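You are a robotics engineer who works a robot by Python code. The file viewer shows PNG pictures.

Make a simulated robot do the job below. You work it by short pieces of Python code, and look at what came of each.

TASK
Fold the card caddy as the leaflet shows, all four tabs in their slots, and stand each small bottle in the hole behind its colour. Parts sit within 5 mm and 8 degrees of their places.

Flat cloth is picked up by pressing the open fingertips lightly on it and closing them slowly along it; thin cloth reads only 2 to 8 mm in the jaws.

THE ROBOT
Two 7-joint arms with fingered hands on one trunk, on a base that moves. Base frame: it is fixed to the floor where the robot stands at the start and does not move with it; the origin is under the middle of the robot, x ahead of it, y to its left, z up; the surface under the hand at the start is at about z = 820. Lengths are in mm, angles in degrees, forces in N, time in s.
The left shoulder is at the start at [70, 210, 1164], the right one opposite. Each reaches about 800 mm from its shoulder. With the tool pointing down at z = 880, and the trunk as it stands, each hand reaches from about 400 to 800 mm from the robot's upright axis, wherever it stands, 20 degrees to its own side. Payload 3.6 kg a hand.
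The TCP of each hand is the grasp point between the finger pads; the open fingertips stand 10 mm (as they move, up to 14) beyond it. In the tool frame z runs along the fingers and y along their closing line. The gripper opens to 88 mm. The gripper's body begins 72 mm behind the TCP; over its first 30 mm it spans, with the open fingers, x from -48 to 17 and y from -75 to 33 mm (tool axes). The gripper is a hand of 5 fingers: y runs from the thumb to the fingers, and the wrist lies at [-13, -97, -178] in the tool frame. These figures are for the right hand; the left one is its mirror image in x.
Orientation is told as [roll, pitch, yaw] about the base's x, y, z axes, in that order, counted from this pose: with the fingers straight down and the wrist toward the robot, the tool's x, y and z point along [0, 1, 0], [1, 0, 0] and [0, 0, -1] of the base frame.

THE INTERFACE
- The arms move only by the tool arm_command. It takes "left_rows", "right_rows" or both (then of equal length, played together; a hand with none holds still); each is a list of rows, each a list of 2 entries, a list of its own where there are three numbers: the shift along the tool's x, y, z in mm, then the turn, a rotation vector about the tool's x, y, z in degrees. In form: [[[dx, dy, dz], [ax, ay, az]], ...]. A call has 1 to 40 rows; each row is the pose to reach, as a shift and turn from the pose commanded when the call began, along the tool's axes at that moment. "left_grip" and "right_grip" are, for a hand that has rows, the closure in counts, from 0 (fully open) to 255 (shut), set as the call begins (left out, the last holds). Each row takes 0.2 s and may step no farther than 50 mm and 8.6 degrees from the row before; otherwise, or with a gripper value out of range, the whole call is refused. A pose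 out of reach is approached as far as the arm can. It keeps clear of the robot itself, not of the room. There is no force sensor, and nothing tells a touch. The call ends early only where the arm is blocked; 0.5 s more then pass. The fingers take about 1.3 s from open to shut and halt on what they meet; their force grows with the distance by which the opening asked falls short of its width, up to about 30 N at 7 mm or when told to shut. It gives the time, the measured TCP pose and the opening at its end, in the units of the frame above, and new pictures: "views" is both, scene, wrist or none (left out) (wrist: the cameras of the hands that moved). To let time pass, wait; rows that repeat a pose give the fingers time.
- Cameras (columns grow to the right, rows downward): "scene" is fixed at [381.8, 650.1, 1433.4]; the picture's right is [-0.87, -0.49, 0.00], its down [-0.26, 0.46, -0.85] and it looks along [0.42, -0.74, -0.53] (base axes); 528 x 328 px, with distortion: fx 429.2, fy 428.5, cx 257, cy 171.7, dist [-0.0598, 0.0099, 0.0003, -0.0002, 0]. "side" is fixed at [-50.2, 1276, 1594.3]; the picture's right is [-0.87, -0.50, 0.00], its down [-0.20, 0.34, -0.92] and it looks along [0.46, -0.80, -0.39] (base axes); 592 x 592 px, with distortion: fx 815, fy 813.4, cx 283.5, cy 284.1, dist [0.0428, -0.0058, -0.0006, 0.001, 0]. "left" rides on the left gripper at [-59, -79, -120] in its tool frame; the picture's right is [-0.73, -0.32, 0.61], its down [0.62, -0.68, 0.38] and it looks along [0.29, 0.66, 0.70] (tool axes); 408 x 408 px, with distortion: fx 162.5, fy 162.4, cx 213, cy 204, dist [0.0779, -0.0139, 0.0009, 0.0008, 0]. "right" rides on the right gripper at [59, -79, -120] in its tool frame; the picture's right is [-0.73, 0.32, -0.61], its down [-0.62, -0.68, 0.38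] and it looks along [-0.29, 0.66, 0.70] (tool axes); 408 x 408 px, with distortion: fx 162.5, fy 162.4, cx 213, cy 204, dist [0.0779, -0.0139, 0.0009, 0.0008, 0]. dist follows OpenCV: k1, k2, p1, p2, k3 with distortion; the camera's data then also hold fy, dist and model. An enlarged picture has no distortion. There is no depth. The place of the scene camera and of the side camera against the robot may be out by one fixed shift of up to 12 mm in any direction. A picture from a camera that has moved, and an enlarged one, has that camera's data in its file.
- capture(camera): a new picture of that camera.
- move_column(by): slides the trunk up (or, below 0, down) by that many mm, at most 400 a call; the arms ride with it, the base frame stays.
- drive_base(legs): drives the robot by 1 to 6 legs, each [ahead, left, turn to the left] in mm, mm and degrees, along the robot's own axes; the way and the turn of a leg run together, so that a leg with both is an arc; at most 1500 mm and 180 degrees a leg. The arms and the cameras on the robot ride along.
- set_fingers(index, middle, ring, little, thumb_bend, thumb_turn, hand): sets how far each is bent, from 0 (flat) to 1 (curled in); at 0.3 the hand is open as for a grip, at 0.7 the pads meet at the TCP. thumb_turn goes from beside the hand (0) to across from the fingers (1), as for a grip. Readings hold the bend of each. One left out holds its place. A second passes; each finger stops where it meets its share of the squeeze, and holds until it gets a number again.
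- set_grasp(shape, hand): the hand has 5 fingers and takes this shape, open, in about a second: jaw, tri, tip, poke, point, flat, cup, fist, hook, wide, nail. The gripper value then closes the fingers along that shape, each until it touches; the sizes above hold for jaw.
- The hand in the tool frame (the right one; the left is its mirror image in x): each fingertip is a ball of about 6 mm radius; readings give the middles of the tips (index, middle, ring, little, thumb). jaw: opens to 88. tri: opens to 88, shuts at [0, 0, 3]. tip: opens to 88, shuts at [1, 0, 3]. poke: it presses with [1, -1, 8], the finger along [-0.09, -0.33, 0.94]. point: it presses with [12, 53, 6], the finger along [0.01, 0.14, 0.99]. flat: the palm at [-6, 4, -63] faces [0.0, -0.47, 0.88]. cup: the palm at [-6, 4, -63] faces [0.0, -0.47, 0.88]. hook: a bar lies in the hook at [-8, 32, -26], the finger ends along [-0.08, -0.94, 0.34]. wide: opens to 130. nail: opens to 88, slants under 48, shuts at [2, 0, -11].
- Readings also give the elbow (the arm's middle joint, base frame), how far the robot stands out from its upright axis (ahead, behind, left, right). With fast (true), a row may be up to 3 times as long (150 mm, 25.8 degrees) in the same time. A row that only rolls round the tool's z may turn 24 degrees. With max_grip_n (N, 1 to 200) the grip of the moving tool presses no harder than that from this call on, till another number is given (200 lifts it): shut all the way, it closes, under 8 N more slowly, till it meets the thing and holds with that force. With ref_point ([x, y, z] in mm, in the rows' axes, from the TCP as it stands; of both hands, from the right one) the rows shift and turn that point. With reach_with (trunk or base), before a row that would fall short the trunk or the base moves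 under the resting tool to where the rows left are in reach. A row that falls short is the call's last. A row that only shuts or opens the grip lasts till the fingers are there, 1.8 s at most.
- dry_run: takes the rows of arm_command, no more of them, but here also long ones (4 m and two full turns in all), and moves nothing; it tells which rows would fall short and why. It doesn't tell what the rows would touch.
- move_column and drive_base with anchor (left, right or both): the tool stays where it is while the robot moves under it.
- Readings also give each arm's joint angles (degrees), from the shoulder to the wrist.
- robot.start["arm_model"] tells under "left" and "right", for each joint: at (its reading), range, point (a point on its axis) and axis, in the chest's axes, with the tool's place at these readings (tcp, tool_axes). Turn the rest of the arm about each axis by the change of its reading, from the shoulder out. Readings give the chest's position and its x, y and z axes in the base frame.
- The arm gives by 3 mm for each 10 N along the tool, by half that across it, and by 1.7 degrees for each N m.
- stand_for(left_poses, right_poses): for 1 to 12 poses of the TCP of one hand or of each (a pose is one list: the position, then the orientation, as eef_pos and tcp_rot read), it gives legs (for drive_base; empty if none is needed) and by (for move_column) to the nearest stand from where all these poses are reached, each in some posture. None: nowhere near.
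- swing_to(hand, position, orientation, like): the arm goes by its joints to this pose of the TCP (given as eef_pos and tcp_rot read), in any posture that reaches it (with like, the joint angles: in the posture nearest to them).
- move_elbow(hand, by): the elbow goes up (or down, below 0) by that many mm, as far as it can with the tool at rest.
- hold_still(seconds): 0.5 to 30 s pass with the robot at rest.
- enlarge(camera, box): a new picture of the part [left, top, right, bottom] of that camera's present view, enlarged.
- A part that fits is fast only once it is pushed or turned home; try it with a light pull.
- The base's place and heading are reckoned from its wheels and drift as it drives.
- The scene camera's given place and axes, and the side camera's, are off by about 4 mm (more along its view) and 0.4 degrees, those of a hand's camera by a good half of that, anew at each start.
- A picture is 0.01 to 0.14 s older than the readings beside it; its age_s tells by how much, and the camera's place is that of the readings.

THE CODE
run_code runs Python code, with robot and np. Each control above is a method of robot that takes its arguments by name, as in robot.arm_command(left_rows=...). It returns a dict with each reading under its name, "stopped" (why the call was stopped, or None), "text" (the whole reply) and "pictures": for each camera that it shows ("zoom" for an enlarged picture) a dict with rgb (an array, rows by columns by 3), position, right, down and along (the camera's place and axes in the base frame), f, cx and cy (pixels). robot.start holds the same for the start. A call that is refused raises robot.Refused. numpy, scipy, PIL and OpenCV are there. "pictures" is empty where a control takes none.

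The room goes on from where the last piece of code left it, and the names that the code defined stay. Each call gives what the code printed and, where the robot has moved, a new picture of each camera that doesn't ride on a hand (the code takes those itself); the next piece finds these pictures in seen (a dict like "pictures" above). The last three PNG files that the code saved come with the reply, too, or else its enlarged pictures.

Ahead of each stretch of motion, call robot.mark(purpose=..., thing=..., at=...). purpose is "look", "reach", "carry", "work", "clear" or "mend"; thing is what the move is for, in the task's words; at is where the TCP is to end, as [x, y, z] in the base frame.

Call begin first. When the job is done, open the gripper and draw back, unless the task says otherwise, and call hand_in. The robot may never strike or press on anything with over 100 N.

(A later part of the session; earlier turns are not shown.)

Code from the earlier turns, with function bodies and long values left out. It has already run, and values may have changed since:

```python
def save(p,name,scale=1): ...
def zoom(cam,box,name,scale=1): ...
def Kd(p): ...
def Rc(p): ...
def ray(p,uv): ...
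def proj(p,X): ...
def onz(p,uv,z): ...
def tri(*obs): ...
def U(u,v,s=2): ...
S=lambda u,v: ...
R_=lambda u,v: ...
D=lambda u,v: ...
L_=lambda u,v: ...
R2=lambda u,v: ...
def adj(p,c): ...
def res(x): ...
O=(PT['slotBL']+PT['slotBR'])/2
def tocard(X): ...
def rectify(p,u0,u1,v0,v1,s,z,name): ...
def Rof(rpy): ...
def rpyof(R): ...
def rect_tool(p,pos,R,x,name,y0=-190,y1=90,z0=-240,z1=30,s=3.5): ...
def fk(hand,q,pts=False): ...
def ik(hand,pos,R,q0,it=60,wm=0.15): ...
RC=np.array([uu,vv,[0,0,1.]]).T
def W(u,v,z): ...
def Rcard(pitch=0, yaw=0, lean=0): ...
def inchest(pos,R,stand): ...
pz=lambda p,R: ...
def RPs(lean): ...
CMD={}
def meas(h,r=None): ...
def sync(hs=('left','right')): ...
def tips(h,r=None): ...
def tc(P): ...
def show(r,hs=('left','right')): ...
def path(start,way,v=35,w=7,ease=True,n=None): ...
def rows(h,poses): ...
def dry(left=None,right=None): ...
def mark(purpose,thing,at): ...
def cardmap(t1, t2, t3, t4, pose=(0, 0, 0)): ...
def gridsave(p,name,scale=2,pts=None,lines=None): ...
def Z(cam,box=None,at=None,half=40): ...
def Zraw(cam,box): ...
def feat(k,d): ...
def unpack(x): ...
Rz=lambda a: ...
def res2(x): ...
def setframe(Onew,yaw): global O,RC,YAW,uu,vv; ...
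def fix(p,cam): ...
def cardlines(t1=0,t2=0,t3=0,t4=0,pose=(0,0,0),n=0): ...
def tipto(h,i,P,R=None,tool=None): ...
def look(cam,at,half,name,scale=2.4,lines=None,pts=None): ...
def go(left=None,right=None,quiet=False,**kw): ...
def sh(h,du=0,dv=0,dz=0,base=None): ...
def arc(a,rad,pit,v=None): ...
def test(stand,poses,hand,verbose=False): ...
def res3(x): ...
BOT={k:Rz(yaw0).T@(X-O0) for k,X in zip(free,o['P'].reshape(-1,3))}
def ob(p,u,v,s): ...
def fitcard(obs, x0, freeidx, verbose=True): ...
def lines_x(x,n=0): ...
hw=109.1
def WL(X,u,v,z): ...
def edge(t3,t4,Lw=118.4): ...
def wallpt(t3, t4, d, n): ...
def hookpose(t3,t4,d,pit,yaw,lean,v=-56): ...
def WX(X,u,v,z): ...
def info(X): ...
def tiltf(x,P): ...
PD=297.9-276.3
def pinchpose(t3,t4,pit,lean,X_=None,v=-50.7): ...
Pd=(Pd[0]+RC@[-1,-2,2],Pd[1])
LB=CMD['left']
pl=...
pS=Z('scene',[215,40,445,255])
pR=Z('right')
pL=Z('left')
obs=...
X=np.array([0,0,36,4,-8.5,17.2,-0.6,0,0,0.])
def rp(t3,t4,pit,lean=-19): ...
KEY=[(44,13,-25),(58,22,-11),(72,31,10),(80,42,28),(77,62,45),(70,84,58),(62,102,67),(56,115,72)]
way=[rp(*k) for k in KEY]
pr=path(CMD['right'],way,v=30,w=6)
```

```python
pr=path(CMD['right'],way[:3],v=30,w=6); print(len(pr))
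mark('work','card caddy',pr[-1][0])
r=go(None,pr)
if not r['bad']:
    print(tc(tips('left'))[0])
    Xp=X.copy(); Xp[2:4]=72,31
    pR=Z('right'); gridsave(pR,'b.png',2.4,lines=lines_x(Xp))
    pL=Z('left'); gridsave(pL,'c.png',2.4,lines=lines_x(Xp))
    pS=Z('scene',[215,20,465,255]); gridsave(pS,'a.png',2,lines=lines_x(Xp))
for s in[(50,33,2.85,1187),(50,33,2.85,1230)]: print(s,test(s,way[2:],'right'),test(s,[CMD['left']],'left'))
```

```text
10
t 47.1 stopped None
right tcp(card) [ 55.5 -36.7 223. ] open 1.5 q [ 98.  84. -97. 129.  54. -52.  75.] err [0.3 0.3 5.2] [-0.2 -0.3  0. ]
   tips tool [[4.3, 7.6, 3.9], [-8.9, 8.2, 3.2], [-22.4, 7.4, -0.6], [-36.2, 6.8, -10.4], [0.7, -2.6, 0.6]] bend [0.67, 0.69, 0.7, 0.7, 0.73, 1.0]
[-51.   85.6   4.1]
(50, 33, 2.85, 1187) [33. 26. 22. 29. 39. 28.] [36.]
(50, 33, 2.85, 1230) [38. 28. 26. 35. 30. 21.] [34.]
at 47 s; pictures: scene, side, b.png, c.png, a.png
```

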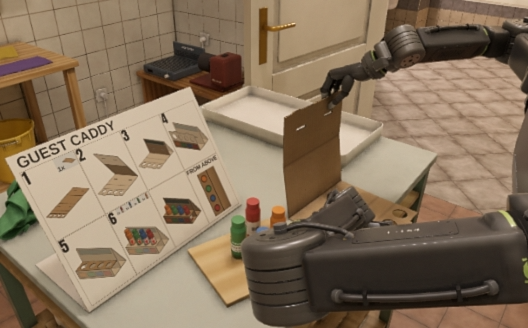

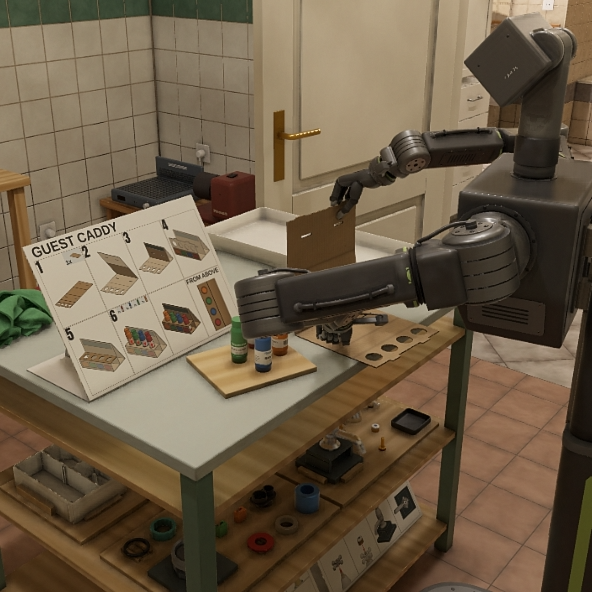

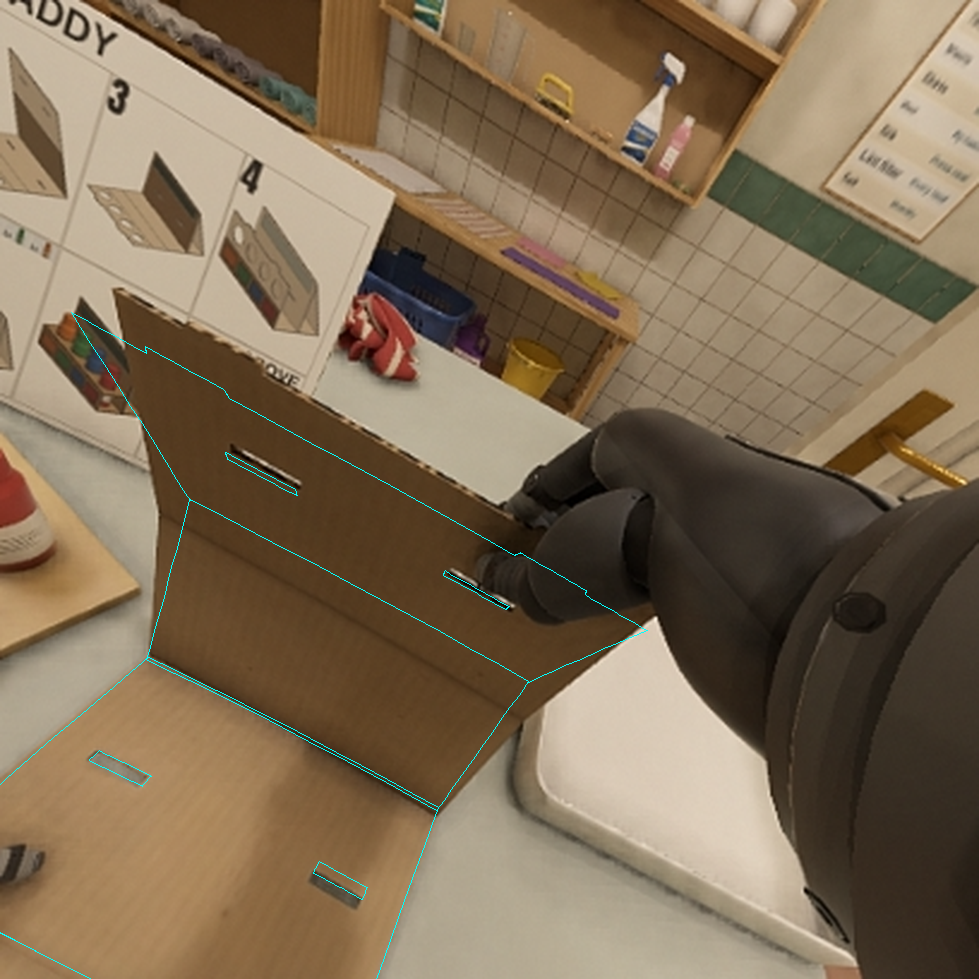

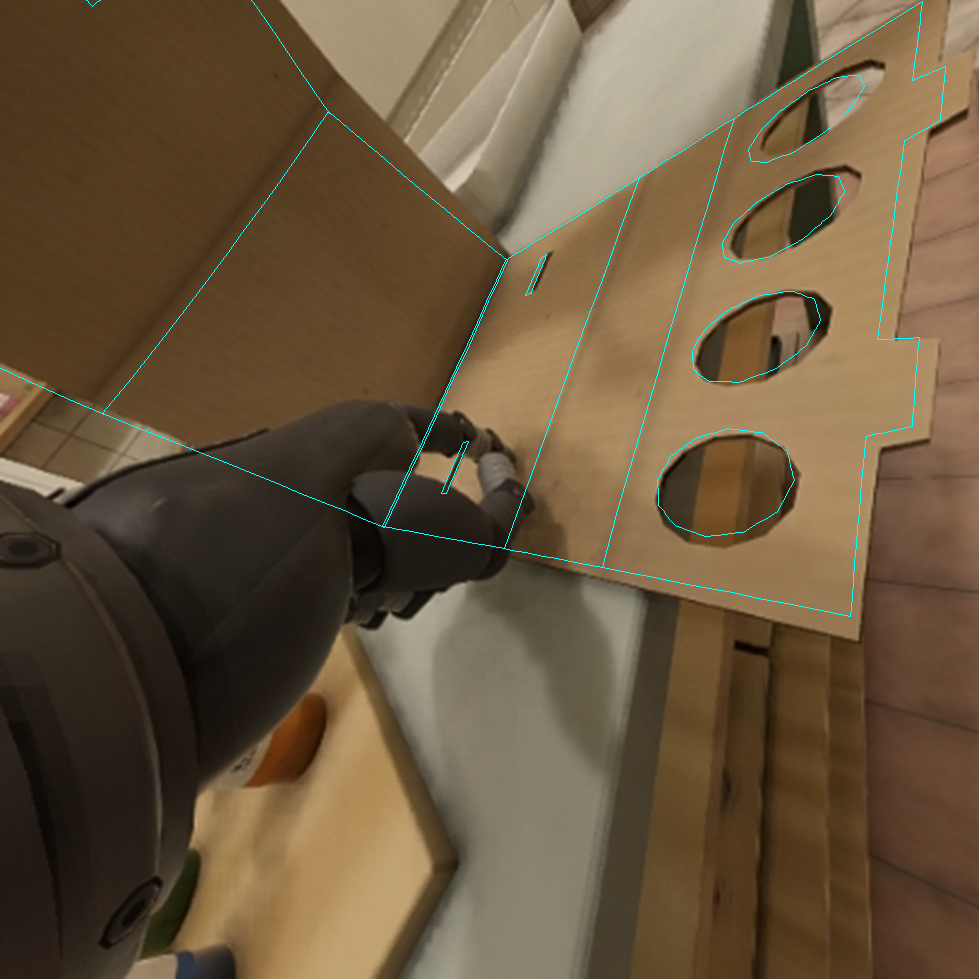

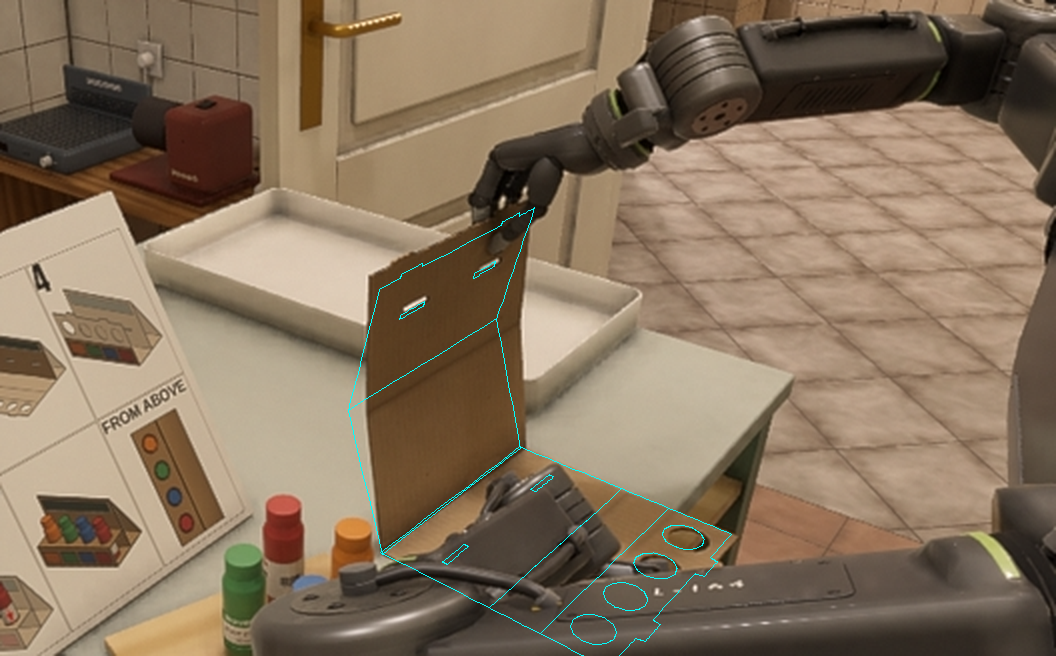

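```python
mark('work','card caddy',CMD['right'][0])
r=robot.drive_base(legs=[[-135,0,0]],anchor='both'); show(r); print(r['robot x, y, heading'],r['chest position'])
d_=robot.dry_run(right_rows=[[[0,0,0],[0,0,0]]],left_rows=[[[0,0,0],[0,0,0]]]); print(d_['text'])
for h in('left','right'): print(h,tips(h)[0],CMD[h][0]+CMD[h][1]@np.array(r[h+'_fingertips'][0]))
pR=Z('right'); save(pR,'b.png',2.4)
pL=Z('left'); save(pL,'c.png',2.4)
pS=Z('scene',[215,70,425,275]); save(pS,'a.png',2)
```

```text
t 51.3 stopped None
left tcp(card) [-80.7 129.   -0.4] open 0.2 q [  86.    8. -123.   78.   69.  -16.   32.] err [-1.3 -3.2  2.1] [-0.7 -0.6 -0.5]
   tips tool [[-11.9, 50.8, 0.8], [7.7, -5.8, -48.8], [21.2, -8.4, -51.6], [30.7, -7.9, -55.5], [-14.3, 25.7, -23.3]] bend [0.29, 1.0, 1.0, 1.0, 0.99, 0.87]
right tcp(card) [ 55.8 -37.9 222.5] open 2.3 q [  99.   63. -100.   98.   63.  -44.   66.] err [ 0.6 -0.8  4.7] [ 0.  -0.4  0.1]
   tips tool [[4.3, 7.6, 3.9], [-8.8, 7.4, 2.9], [-22.6, 6.7, -0.1], [-35.1, 5.9, -9.5], [1.6, -2.7, 1.4]] bend [0.67, 0.69, 0.7, 0.71, 0.71, 1.0]
[45.7, 33.0, 2.7] [48.8, 31.7, 1182.7]
every row is in reach
left fingertips at the last pose, as now bent (base frame): [[606.0, -83.0, 826.0], [589.0, -21.0, 869.0], [599.0, -12.0, 873.0], [607.0, -6.0, 877.0], [589.0, -62.0, 847.0]]
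right fingertips at the last pose, as now bent (base frame): [[700.0, -220.0, 1043.0], [697.0, -233.0, 1039.0], [694.0, -247.0, 1038.0], [690.0, -261.0, 1043.0], [688.0, -223.0, 1043.0]]
left [605.2 -83.  826.2] [607.6 -80.1 823.3]
right [ 698.1 -220.2 1043.9] [ 697.6 -219.3 1039.1]
at 51 s; pictures: scene, side, b.png, c.png, a.png
```

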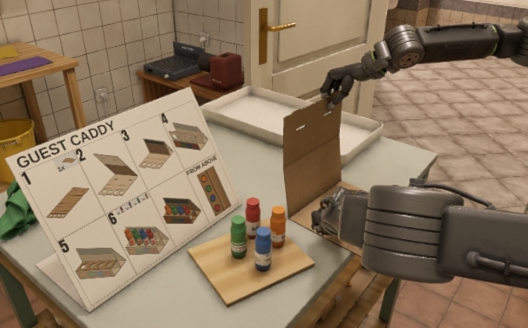

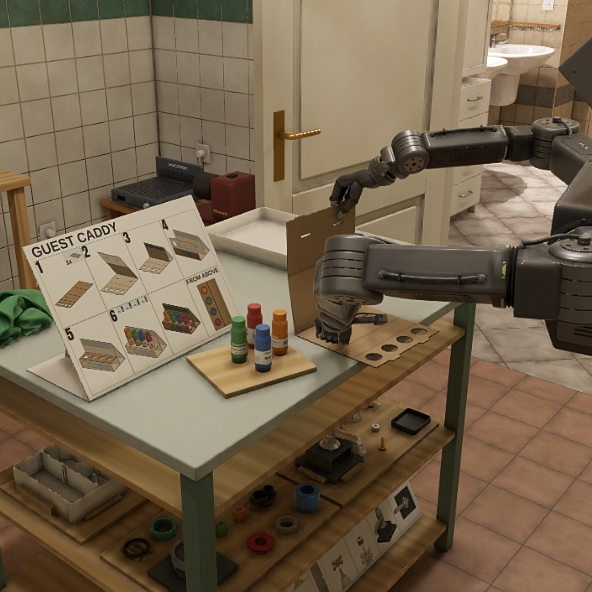

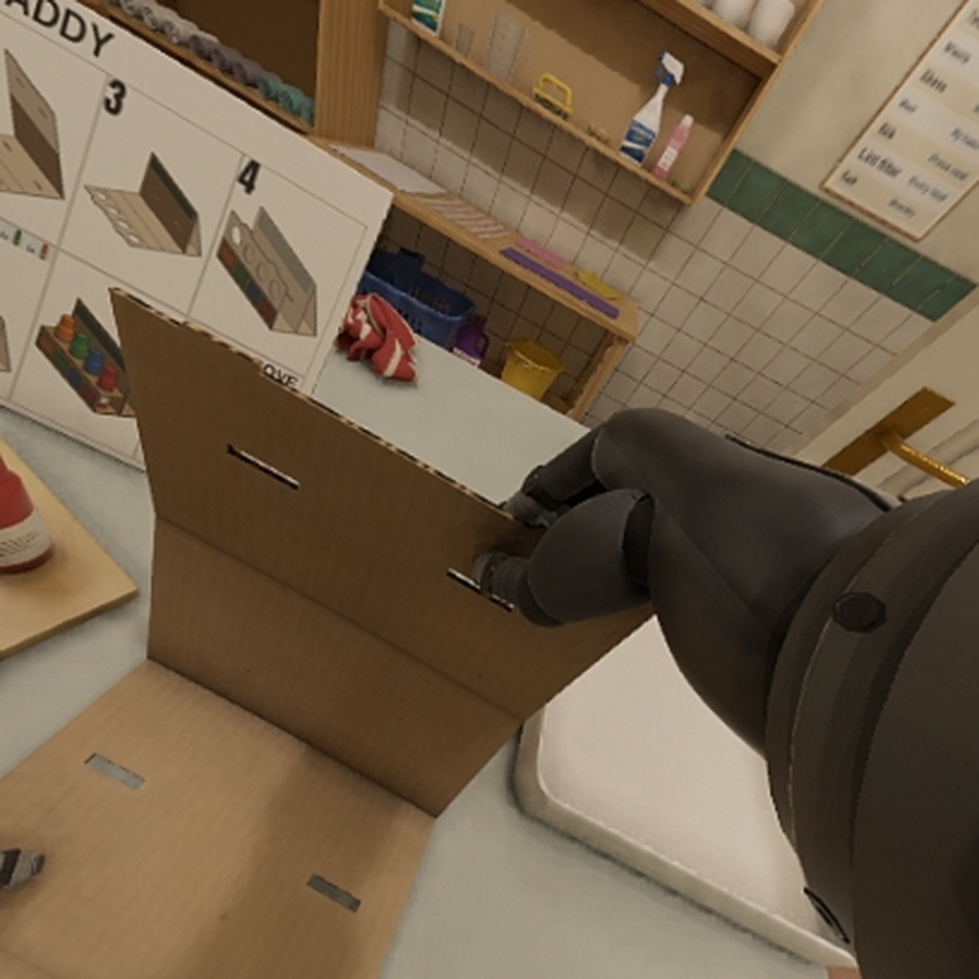

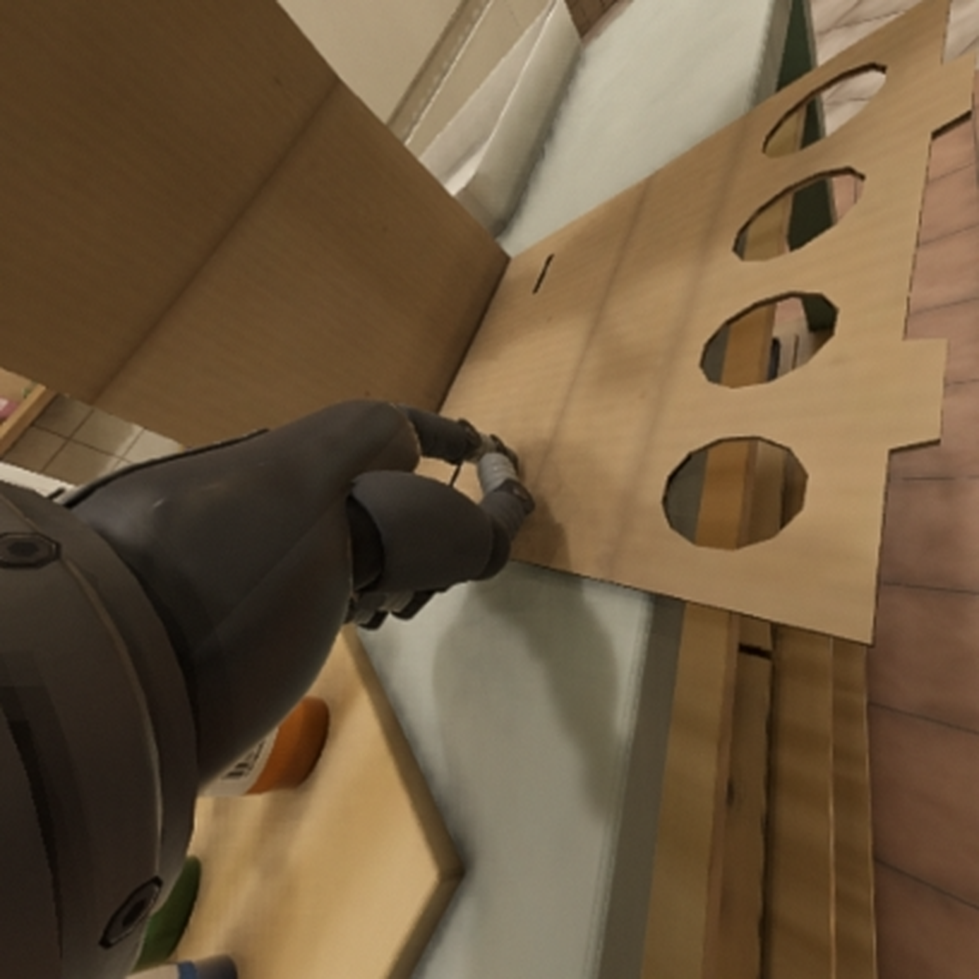

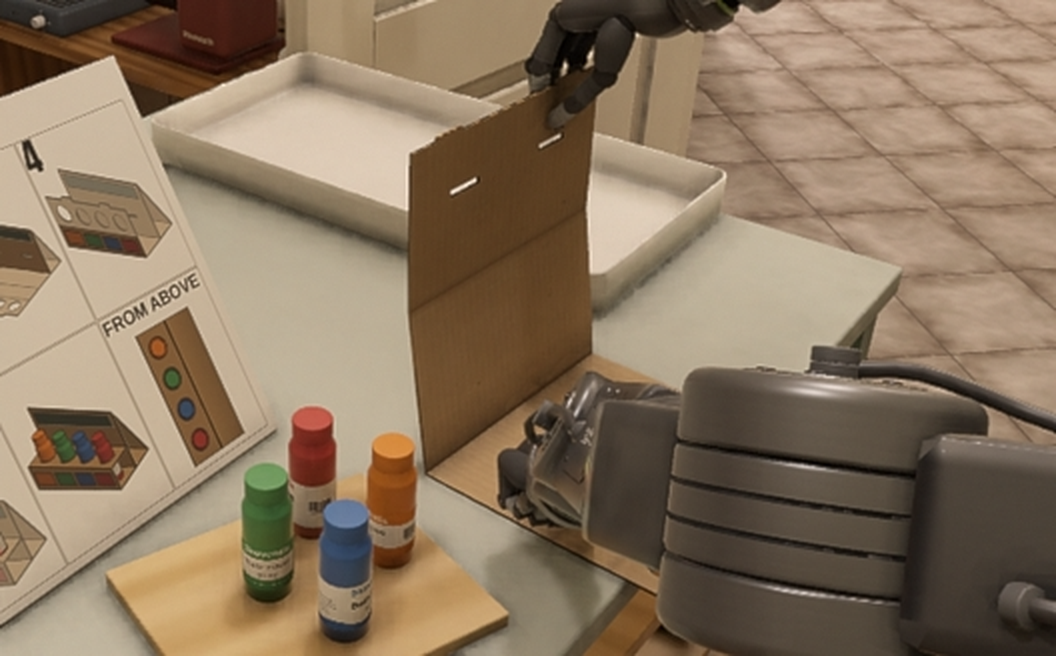

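```python
sync()
obs=[(*ob(pS,411,154,2),(297.9,hw)),(*ob(pS,464,186,2),(255.4,51.8)),(*ob(pS,550,142,2),(255.4,-51.8)),(*ob(pS,587,206,2),(179.5,-hw)),(*ob(pS,592,353,2),(48.5,-hw)),(*ob(pS,428,471,2),(48.5,hw)),(*ob(pS,410,314,2),(179.5,hw)),
(*ob(pR,148,660,2.4),(48.5,hw)),(*ob(pR,436,816,2.4),(48.5,-hw)),(*ob(pR,156,515,2.4),(179.5,hw)),(*ob(pR,264,466,2.4),(255.4,51.8)),(*ob(pR,333,893,2.4),(0,-69.8)),(*ob(pR,115,772,2.4),(0,69.8)),(*ob(pR,110,292,2.4),(297.9,hw)),(*ob(pR,523,722,2.4),(179.5,-hw)),
(*ob(pL,543,274,2.4),(0,-69.8)),(*ob(pL,511,257,2.4),(48.5,-hw)),(*ob(pL,339,77,2.4),(179.5,-hw)),(*ob(pL,91,403,2.4),(179.5,hw)),(*ob(pL,872,642,2.4),(-162.9,hw)),(*ob(pL,940,438,2.4),(-169.9,65)),(*ob(pL,946,339,2.4),(-169.9,38.6))]
X=fitcard(obs,[0,0,80,13,-10,17,0,0,0,0.],[1,2,3,4,5,6,8]); info(X)
for nm,p,uv in(('boardB',pR,(138,594)),('boardA',pL,(462,872))): print(nm,BOT[nm],tc(onz(p,U(*uv,2.4),O[2]+7.7)))
```

```text
t1,t2,t3,t4,u,v,yaw,tilt,dz [  0.    1.9  79.7   8.  -13.3  16.   -1.8   0.    0.5   0. ] res mm [2.1 2.1 3.2 0.3 2.  1.7 2.3 1.6 2.  0.8 1.5 1.  0.6 3.5 1.1 2.1 3.2 3.2 1.9 0.8 1.1 0.6]
edge [ 60.1 -40.4 246.4] c4 [ 55.5 -40.3 128.3] c3 [ 38.7 123.5   0.5] [ 31.6 -94.6   0.5] c2 [-68.8 126.9   0.5] [-75.8 -91.2   0.5]
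left tip on base [-42.7  67.2   3.4] right tcp on wall [273.8 -51.6   3.4] tips [array([273.2, -45.8,  -4.2]), array([270. , -58.5,  -5.5]), array([268.2, -72.5,  -6. ]), array([272.4, -49.8,   6. ])]
boardB [ 68.8 163.7   7.6] [ 67.4 160.    7.7]
boardA [-90.9 214.6   7.9] [-96.7 209.8   7.7]
at 51 s; pictures: none, as the robot has not moved
```

```python
X[1]=0; X[8]=0; PD=24.
def rp0(t3,t4,pit,lean=-19):
    e=wallpt(t3,t4,PD,-2); return (WX(X,e[0],-51.6,e[1]),Rcard(pit,1.0,lean))
off=CMD['right'][0]-rp0(79.7,8,10)[0]; print(off@RC)
rp=lambda *k:(rp0(*k)[0]+off,rp0(*k)[1])
KEY=[(79,26,17),(78,43,30),(75,62,44),(69,84,58),(62,102,67),(56,115,72)]
way=[rp(*k) for k in KEY]; print([tc(p).round() for p,_ in way])
pr=path(CMD['right'],way,v=22,w=6); print(len(pr)); d_=dry([sh('left',dz=-2.8)],pr)
if 'every row' in d_['text']:
    mark('work','card caddy',pr[-1][0])
    r=go([sh('left',dz=-2.8)],pr); print(tc(tips('left'))[0])
    Xp=X.copy(); Xp[2:4]=56,115
    pR=Z('right'); gridsave(pR,'b.png',2.4,lines=lines_x(Xp))
    pL=Z('left'); gridsave(pL,'c.png',2.4,lines=lines_x(Xp))
    pS=Z('scene',[215,70,425,275]); gridsave(pS,'a.png',2,lines=lines_x(Xp))
```

```text
[-2.9  0.1  0.5]
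[array([ 29., -37., 218.]), array([  8., -36., 207.]), array([ -6., -36., 189.]), array([ -7., -36., 163.]), array([  1., -36., 139.]), array([ 10., -36., 121.])]
14
every row is in reach
left fingertips at the last pose, as now bent (base frame): [[606.0, -83.0, 823.0], [589.0, -21.0, 866.0], [599.0, -12.0, 870.0], [607.0, -6.0, 874.0], [589.0, -62.0, 845.0]]
right fingertips at the last pose, as now bent (base frame): [[652.0, -209.0, 949.0], [652.0, -223.0, 947.0], [650.0, -237.0, 946.0], [643.0, -251.0, 947.0], [646.0, -213.0, 939.0]]
t 54.8 stopped None
left tcp(card) [-77.7 129.6  -2.3] open 0.2 q [  86.    9. -121.   78.   68.  -16.   31.] err [3.  0.6 0.9] [-0.5 -0.3 -0.2]
   tips tool [[-12.2, 52.4, 0.9], [7.7, -5.8, -48.8], [21.2, -8.4, -51.6], [30.7, -7.9, -55.5], [-14.3, 25.7, -23.3]] bend [0.29, 1.0, 1.0, 1.0, 0.99, 0.87]
right tcp(card) [  9.4 -36.3 122.1] open 2.4 q [  56.   60. -100.  100.  -71.  -70.  147.] err [-0.9  0.2  1.5] [0.  0.  0.1]
   tips tool [[4.3, 7.6, 3.9], [-8.6, 9.2, 3.0], [-23.0, 8.8, 1.5], [-36.0, 8.0, -10.2], [1.6, -2.7, 1.4]] bend [0.67, 0.68, 0.67, 0.69, 0.71, 1.0]
[-50.1  83.7   2.6]
at 55 s; pictures: scene, side, b.png, c.png, a.png
```

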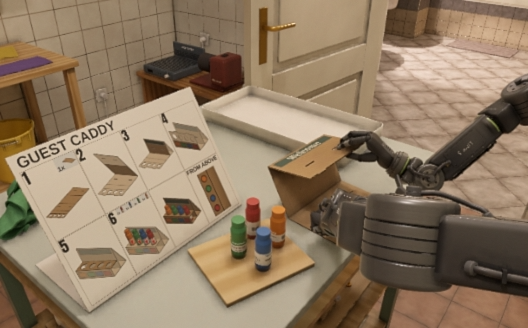

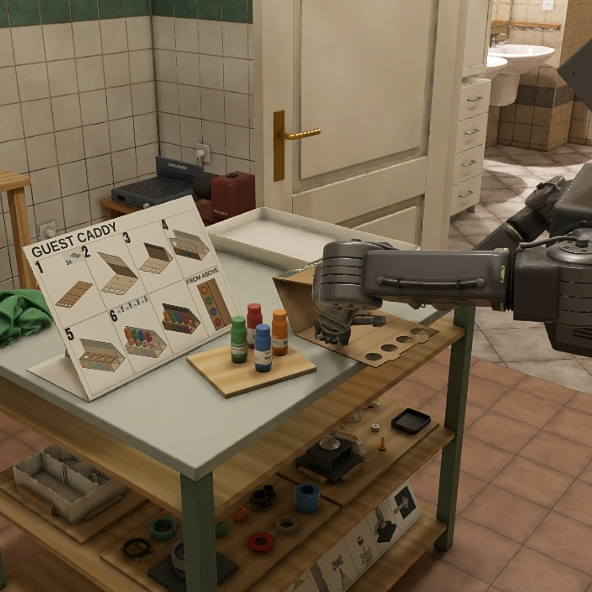

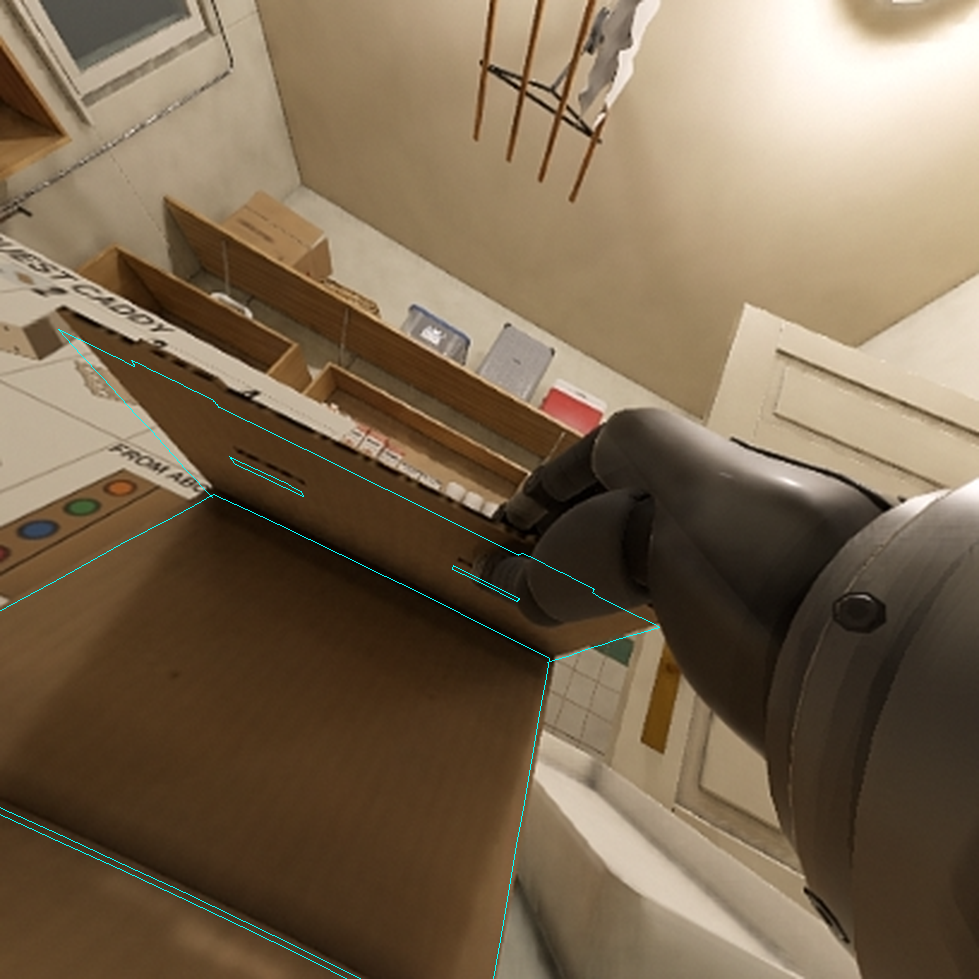

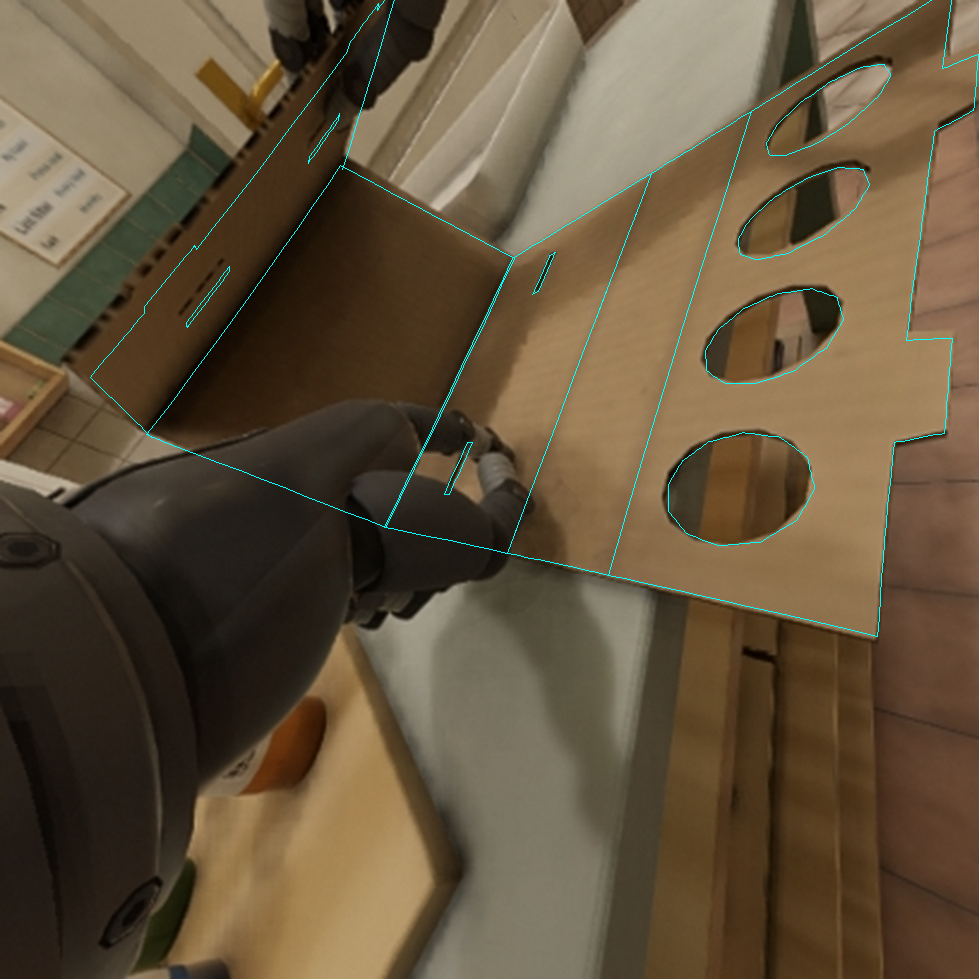

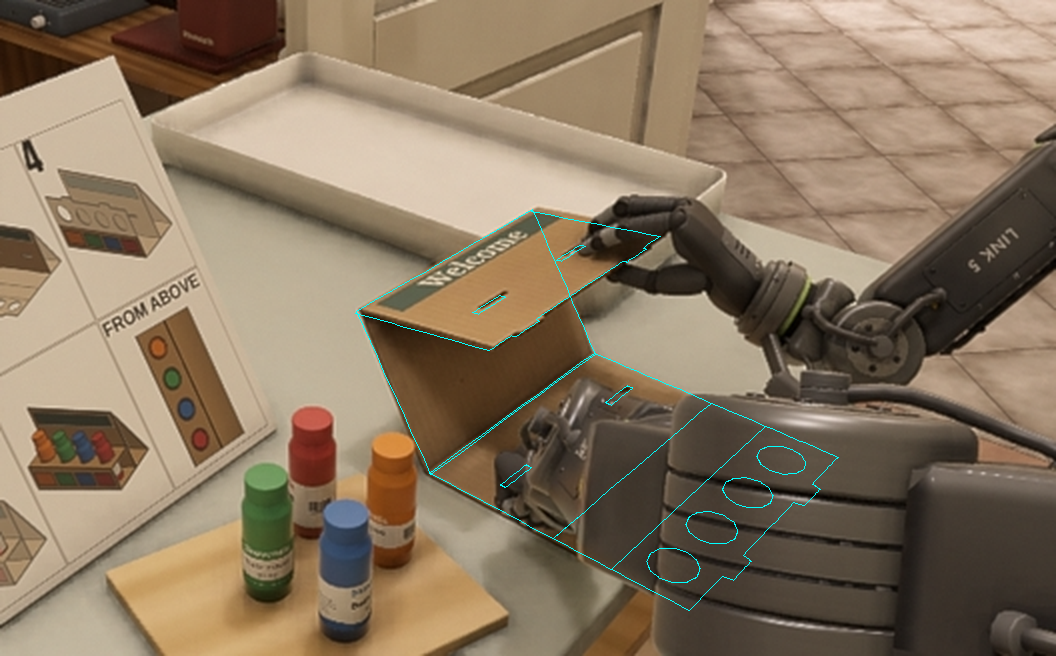

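```python
TH=np.array([0,-50,1.])
def thumbat(u,v,z,pit,lean): return tipto('right',4,WX(X,u,v,z),Rcard(pit,X[6]+1,lean),TH)
RB=CMD['right']
back=(RB[0]-RB[1]@[0,0,42],RB[1])
way=[back,thumbat(-50,-45,125,52,-19),thumbat(-42,-35,175,28,-17),thumbat(-5,-22,190,5,-14),thumbat(38,-15,178,-14,-12)]
pr=[RB,RB,RB]+path(RB,way,v=32,w=7.5); print(len(pr))
Q=lambda P:(Rz(X[6]).T@(tc(P)-[X[4],X[5],0])).round()
for p,R in pr: print(Q(p+R@TH),Q(p+R@[-9,50,3]),Q(p+R@[-13,-97,-178]))
d_=dry(None,pr)
```

```text
20
[ 11. -52.  73.] [ 47. -58. 166.] [-157. -131.   79.]
[ 11. -52.  73.] [ 47. -58. 166.] [-157. -131.   79.]
[ 11. -52.  73.] [ 47. -58. 166.] [-157. -131.   79.]
[ -8. -61.  77.] [ 28. -67. 171.] [-176. -140.   83.]
[-24. -67.  83.] [ 11. -73. 176.] [-192. -146.   89.]
[-31. -66.  91.] [ 11. -72. 182.] [-198. -144.  108.]
[-38. -59. 102.] [ 12. -65. 189.] [-204. -135.  135.]
[-45. -50. 115.] [ 14. -56. 196.] [-207. -124.  166.]
[-51. -44. 128.] [ 16. -51. 202.] [-207. -117.  197.]
[-52. -42. 144.] [ 23. -48. 210.] [-200. -113.  231.]
[-49. -39. 160.] [ 33. -46. 217.] [-186. -109.  265.]
[-44. -36. 172.] [ 45. -43. 219.] [-168. -104.  293.]
[-38. -33. 178.] [ 56. -39. 214.] [-147.  -98.  313.]
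[-28. -29. 183.] [ 69. -35. 208.] [-122.  -92.  330.]
[-16. -25. 187.] [ 83. -31. 201.] [-94. -85. 345.]
[ -5. -22. 190.] [ 95. -28. 194.] [-65. -79. 356.]
[  7. -20. 190.] [107. -26. 185.] [-37. -75. 362.]
[ 18. -18. 187.] [117. -24. 173.] [-11. -71. 363.]
[ 29. -16. 183.] [126. -23. 161.] [ 14. -68. 360.]
[ 38. -15. 178.] [134. -22. 150.] [ 35. -65. 357.]
every row is in reach
right fingertips at the last pose, as now bent (base frame): [[722.0, -188.0, 983.0], [720.0, -201.0, 981.0], [717.0, -215.0, 980.0], [715.0, -230.0, 988.0], [711.0, -190.0, 988.0]]
at 55 s; pictures: scene, side
```

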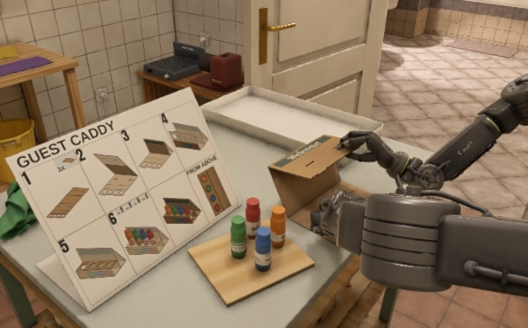

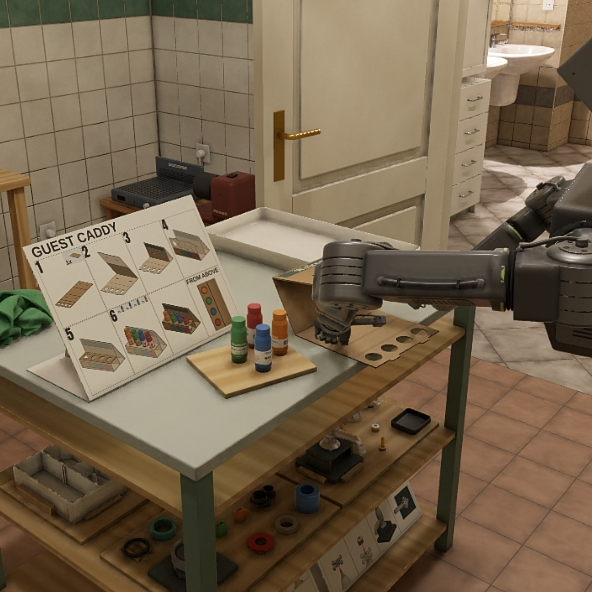

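```python
way=[back,thumbat(-50,-45,125,52,-19),thumbat(-44,-35,180,28,-17),thumbat(-5,-22,196,5,-14),thumbat(38,-15,180,-14,-12)]
pr=[RB,RB]+path(RB,way,v=32,w=7.5)
mark('reach','card caddy',pr[-1][0])
r=go(None,pr,right_grip=0); print(tc(tips('left'))[0])
pR=Z('right'); save(pR,'b.png',2.4)
pL=Z('left'); save(pL,'c.png',2.4)
pS=Z('scene',[215,70,425,275]); save(pS,'a.png',2)
```

```text
t 61.8 stopped None
right tcp(card) [ 75.1  -3.8 169.2] open 87.9 q [ 89.  42. -88.  69.  80. -66.  48.] err [ 2.2 -2.6  0.3] [ 0.2  0.1 -0. ]
   tips tool [[5.2, 48.7, 1.6], [-8.2, 49.9, 2.8], [-23.5, 49.8, -0.5], [-35.6, 47.9, -16.0], [0.5, -50.0, 0.7]] bend [0.3, 0.3, 0.3, 0.3, 0.29, 0.97]
[-49.4  83.3   2.9]
at 62 s; pictures: scene, side, b.png, c.png, a.png
```

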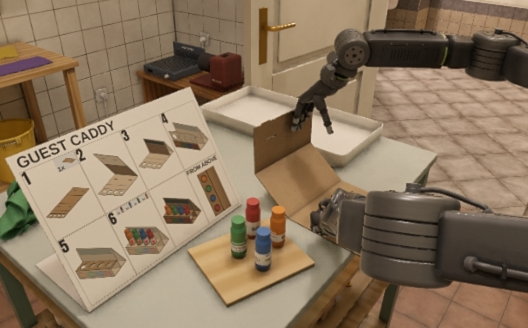

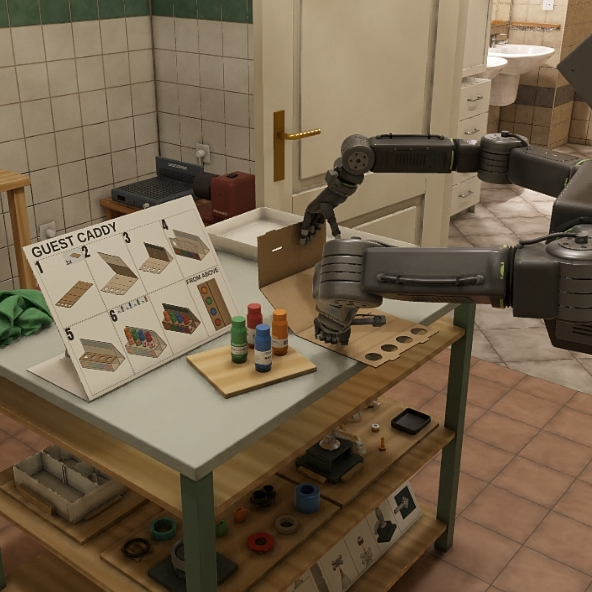

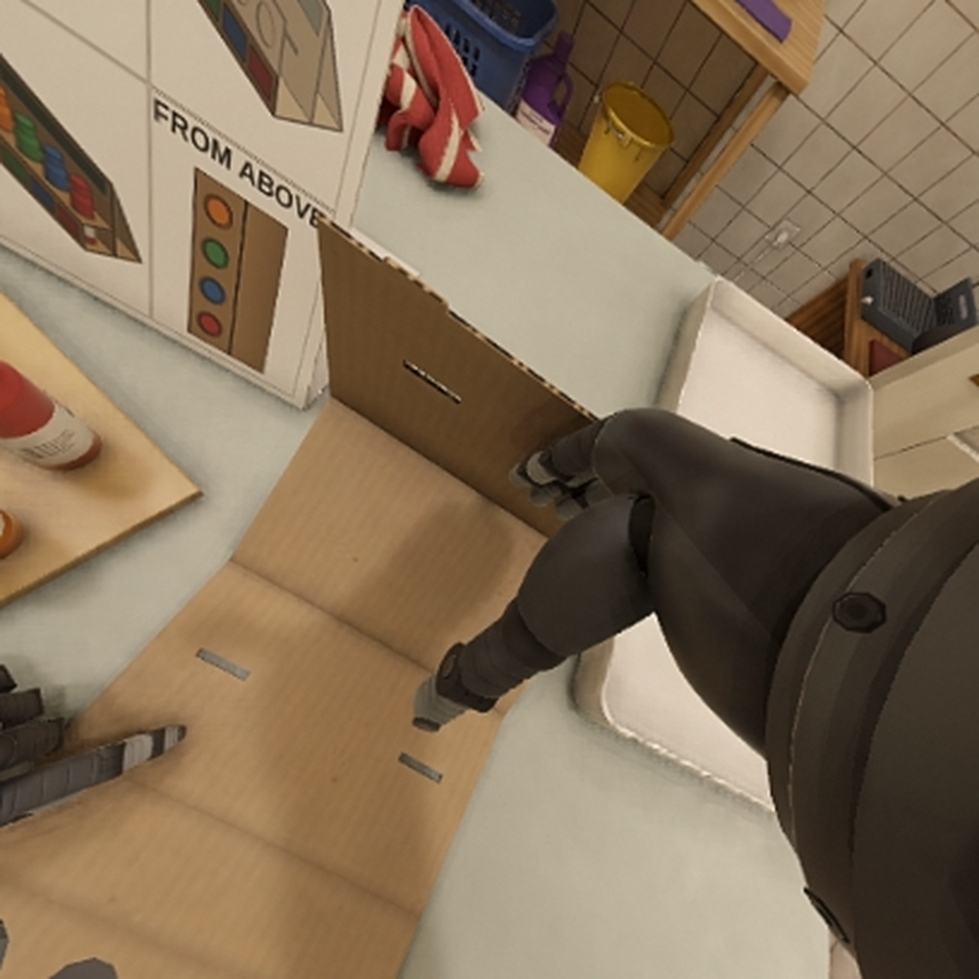

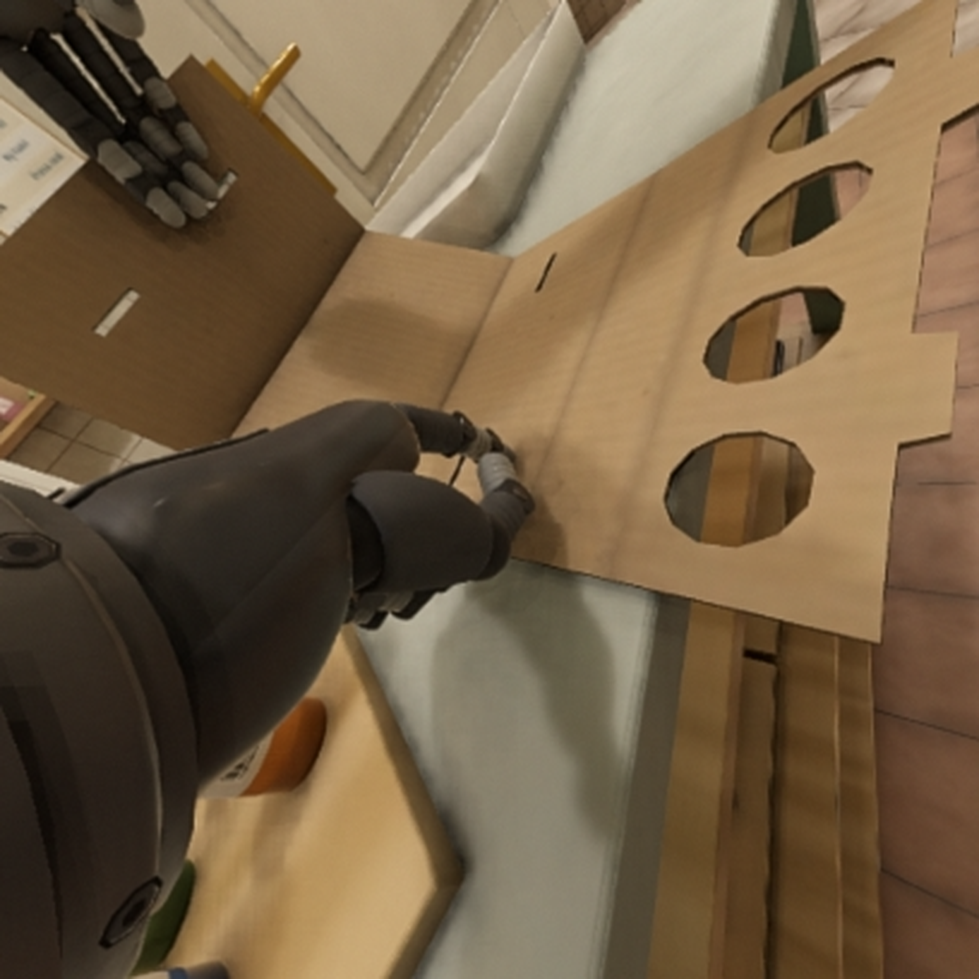

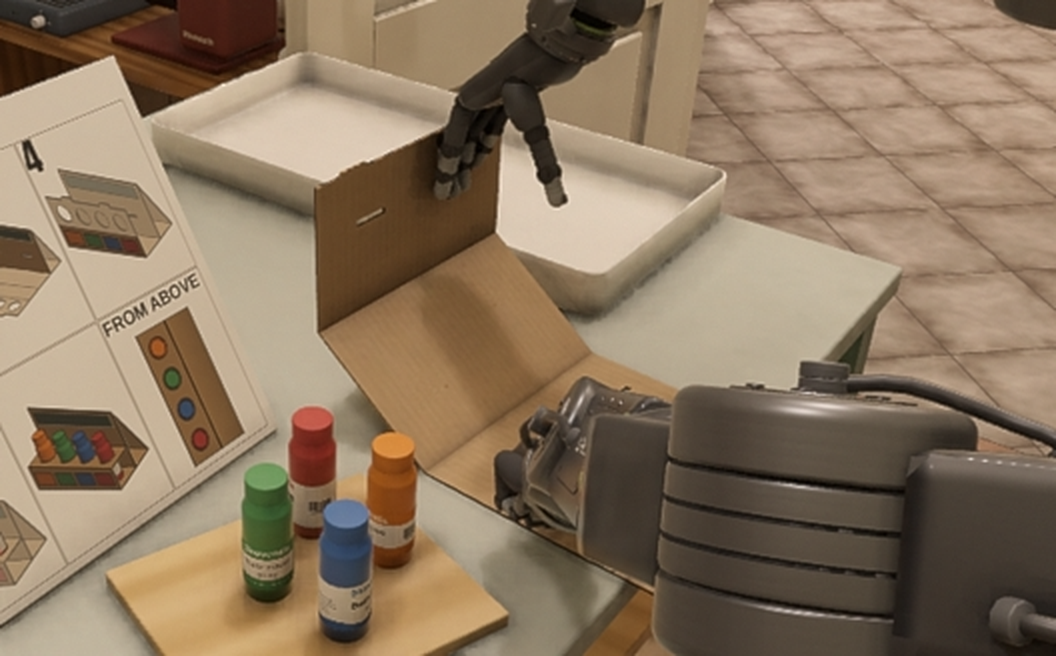

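```python
obs=[(*ob(pS,316,187,2),(297.9,hw)),(*ob(pS,371,216,2),(255.4,51.8)),(*ob(pS,497,232,2),(179.5,-hw)),(*ob(pS,592,353,2),(48.5,-hw)),(*ob(pS,426,471,2),(48.5,hw)),(*ob(pS,319,333,2),(179.5,hw)),
(*ob(pR,231,560,2.4),(48.5,hw)),(*ob(pR,330,396,2.4),(179.5,hw)),(*ob(pR,432,381,2.4),(255.4,51.8)),(*ob(pR,420,767,2.4),(0,-69.8)),(*ob(pR,223,664,2.4),(0,69.8)),(*ob(pR,317,218,2.4),(297.9,hw)),
(*ob(pL,546,273,2.4),(0,-69.8)),(*ob(pL,513,256,2.4),(48.5,-hw)),(*ob(pL,366,231,2.4),(179.5,-hw)),(*ob(pL,192,55,2.4),(297.9,-hw)),(*ob(pL,880,640,2.4),(-162.9,hw)),(*ob(pL,116,312,2.4),(255.4,51.8))]
X=fitcard(obs,[0,0,35,55,-13,16,-2,0,0,0.],[2,3,4,5,6]); info(X)
```

```text
t1,t2,t3,t4,u,v,yaw,tilt,dz [  0.    0.   34.9  53.6 -13.   16.2  -2.2   0.    0.    0. ] res mm [2.  0.7 0.4 2.3 2.2 1.5 1.7 1.5 0.7 0.7 1.1 0.8 0.8 2.1 0.9 2.  1.5 0.6]
edge [142.4 -43.9 192. ] c4 [139.9 -43.8  74.8] c3 [ 39.7 123.3   0. ] [ 31.2 -94.7   0. ] c2 [-67.8 127.5   0. ] [-76.2 -90.5   0. ]
left tip on base [-39.   65.7   2.9] right tcp on wall [273.2 -16.5  68.2] tips [array([262.1, -10. ,  20.9]), array([258. , -22.8,  20.3]), array([258. , -38.5,  20. ]), array([283.6, -17.1, 117.1])]
at 62 s; pictures: none, as the robot has not moved
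```

```python
RB=CMD['right']
way=[sh('right',-8,-8,35),(W(72,-28,238),Rcard(-2,X[6]+1,-15))]
pr=path(RB,way,v=25); print(len(pr)); dry(None,pr)
mark('mend','card caddy',pr[-1][0])
r=go(None,pr); print(tc(tips('right')))
pR=Z('right'); save(pR,'b.png',2.4)
pL=Z('left'); save(pL,'c.png',2.4)
pS=Z('scene',[215,70,425,275]); save(pS,'a.png',2)
```

```text
5
every row is in reach
right fingertips at the last pose, as now bent (base frame): [[757.0, -223.0, 1057.0], [755.0, -236.0, 1052.0], [752.0, -250.0, 1052.0], [747.0, -266.0, 1064.0], [659.0, -207.0, 1060.0]]
t 63.4 stopped None
right tcp(card) [ 72.9 -29.5 235.3] open 87.9 q [ 92.  53. -85.  83.  73. -63.  54.] err [ 0.9 -1.5 -2.7] [-0.1  0.1 -0. ]
   tips tool [[5.2, 48.7, 1.6], [-10.5, 50.0, 3.4], [-23.5, 49.8, -0.5], [-35.6, 47.9, -16.0], [0.5, -50.0, 0.7]] bend [0.3, 0.3, 0.3, 0.3, 0.29, 0.97]
[[121.7 -25.1 233.3]
 [122.4 -39.8 227.5]
 [122.  -53.4 227.9]
 [120.2 -69.  239.8]
 [ 23.  -27.7 236.5]]
at 63 s; pictures: scene, side, b.png, c.png, a.png
```

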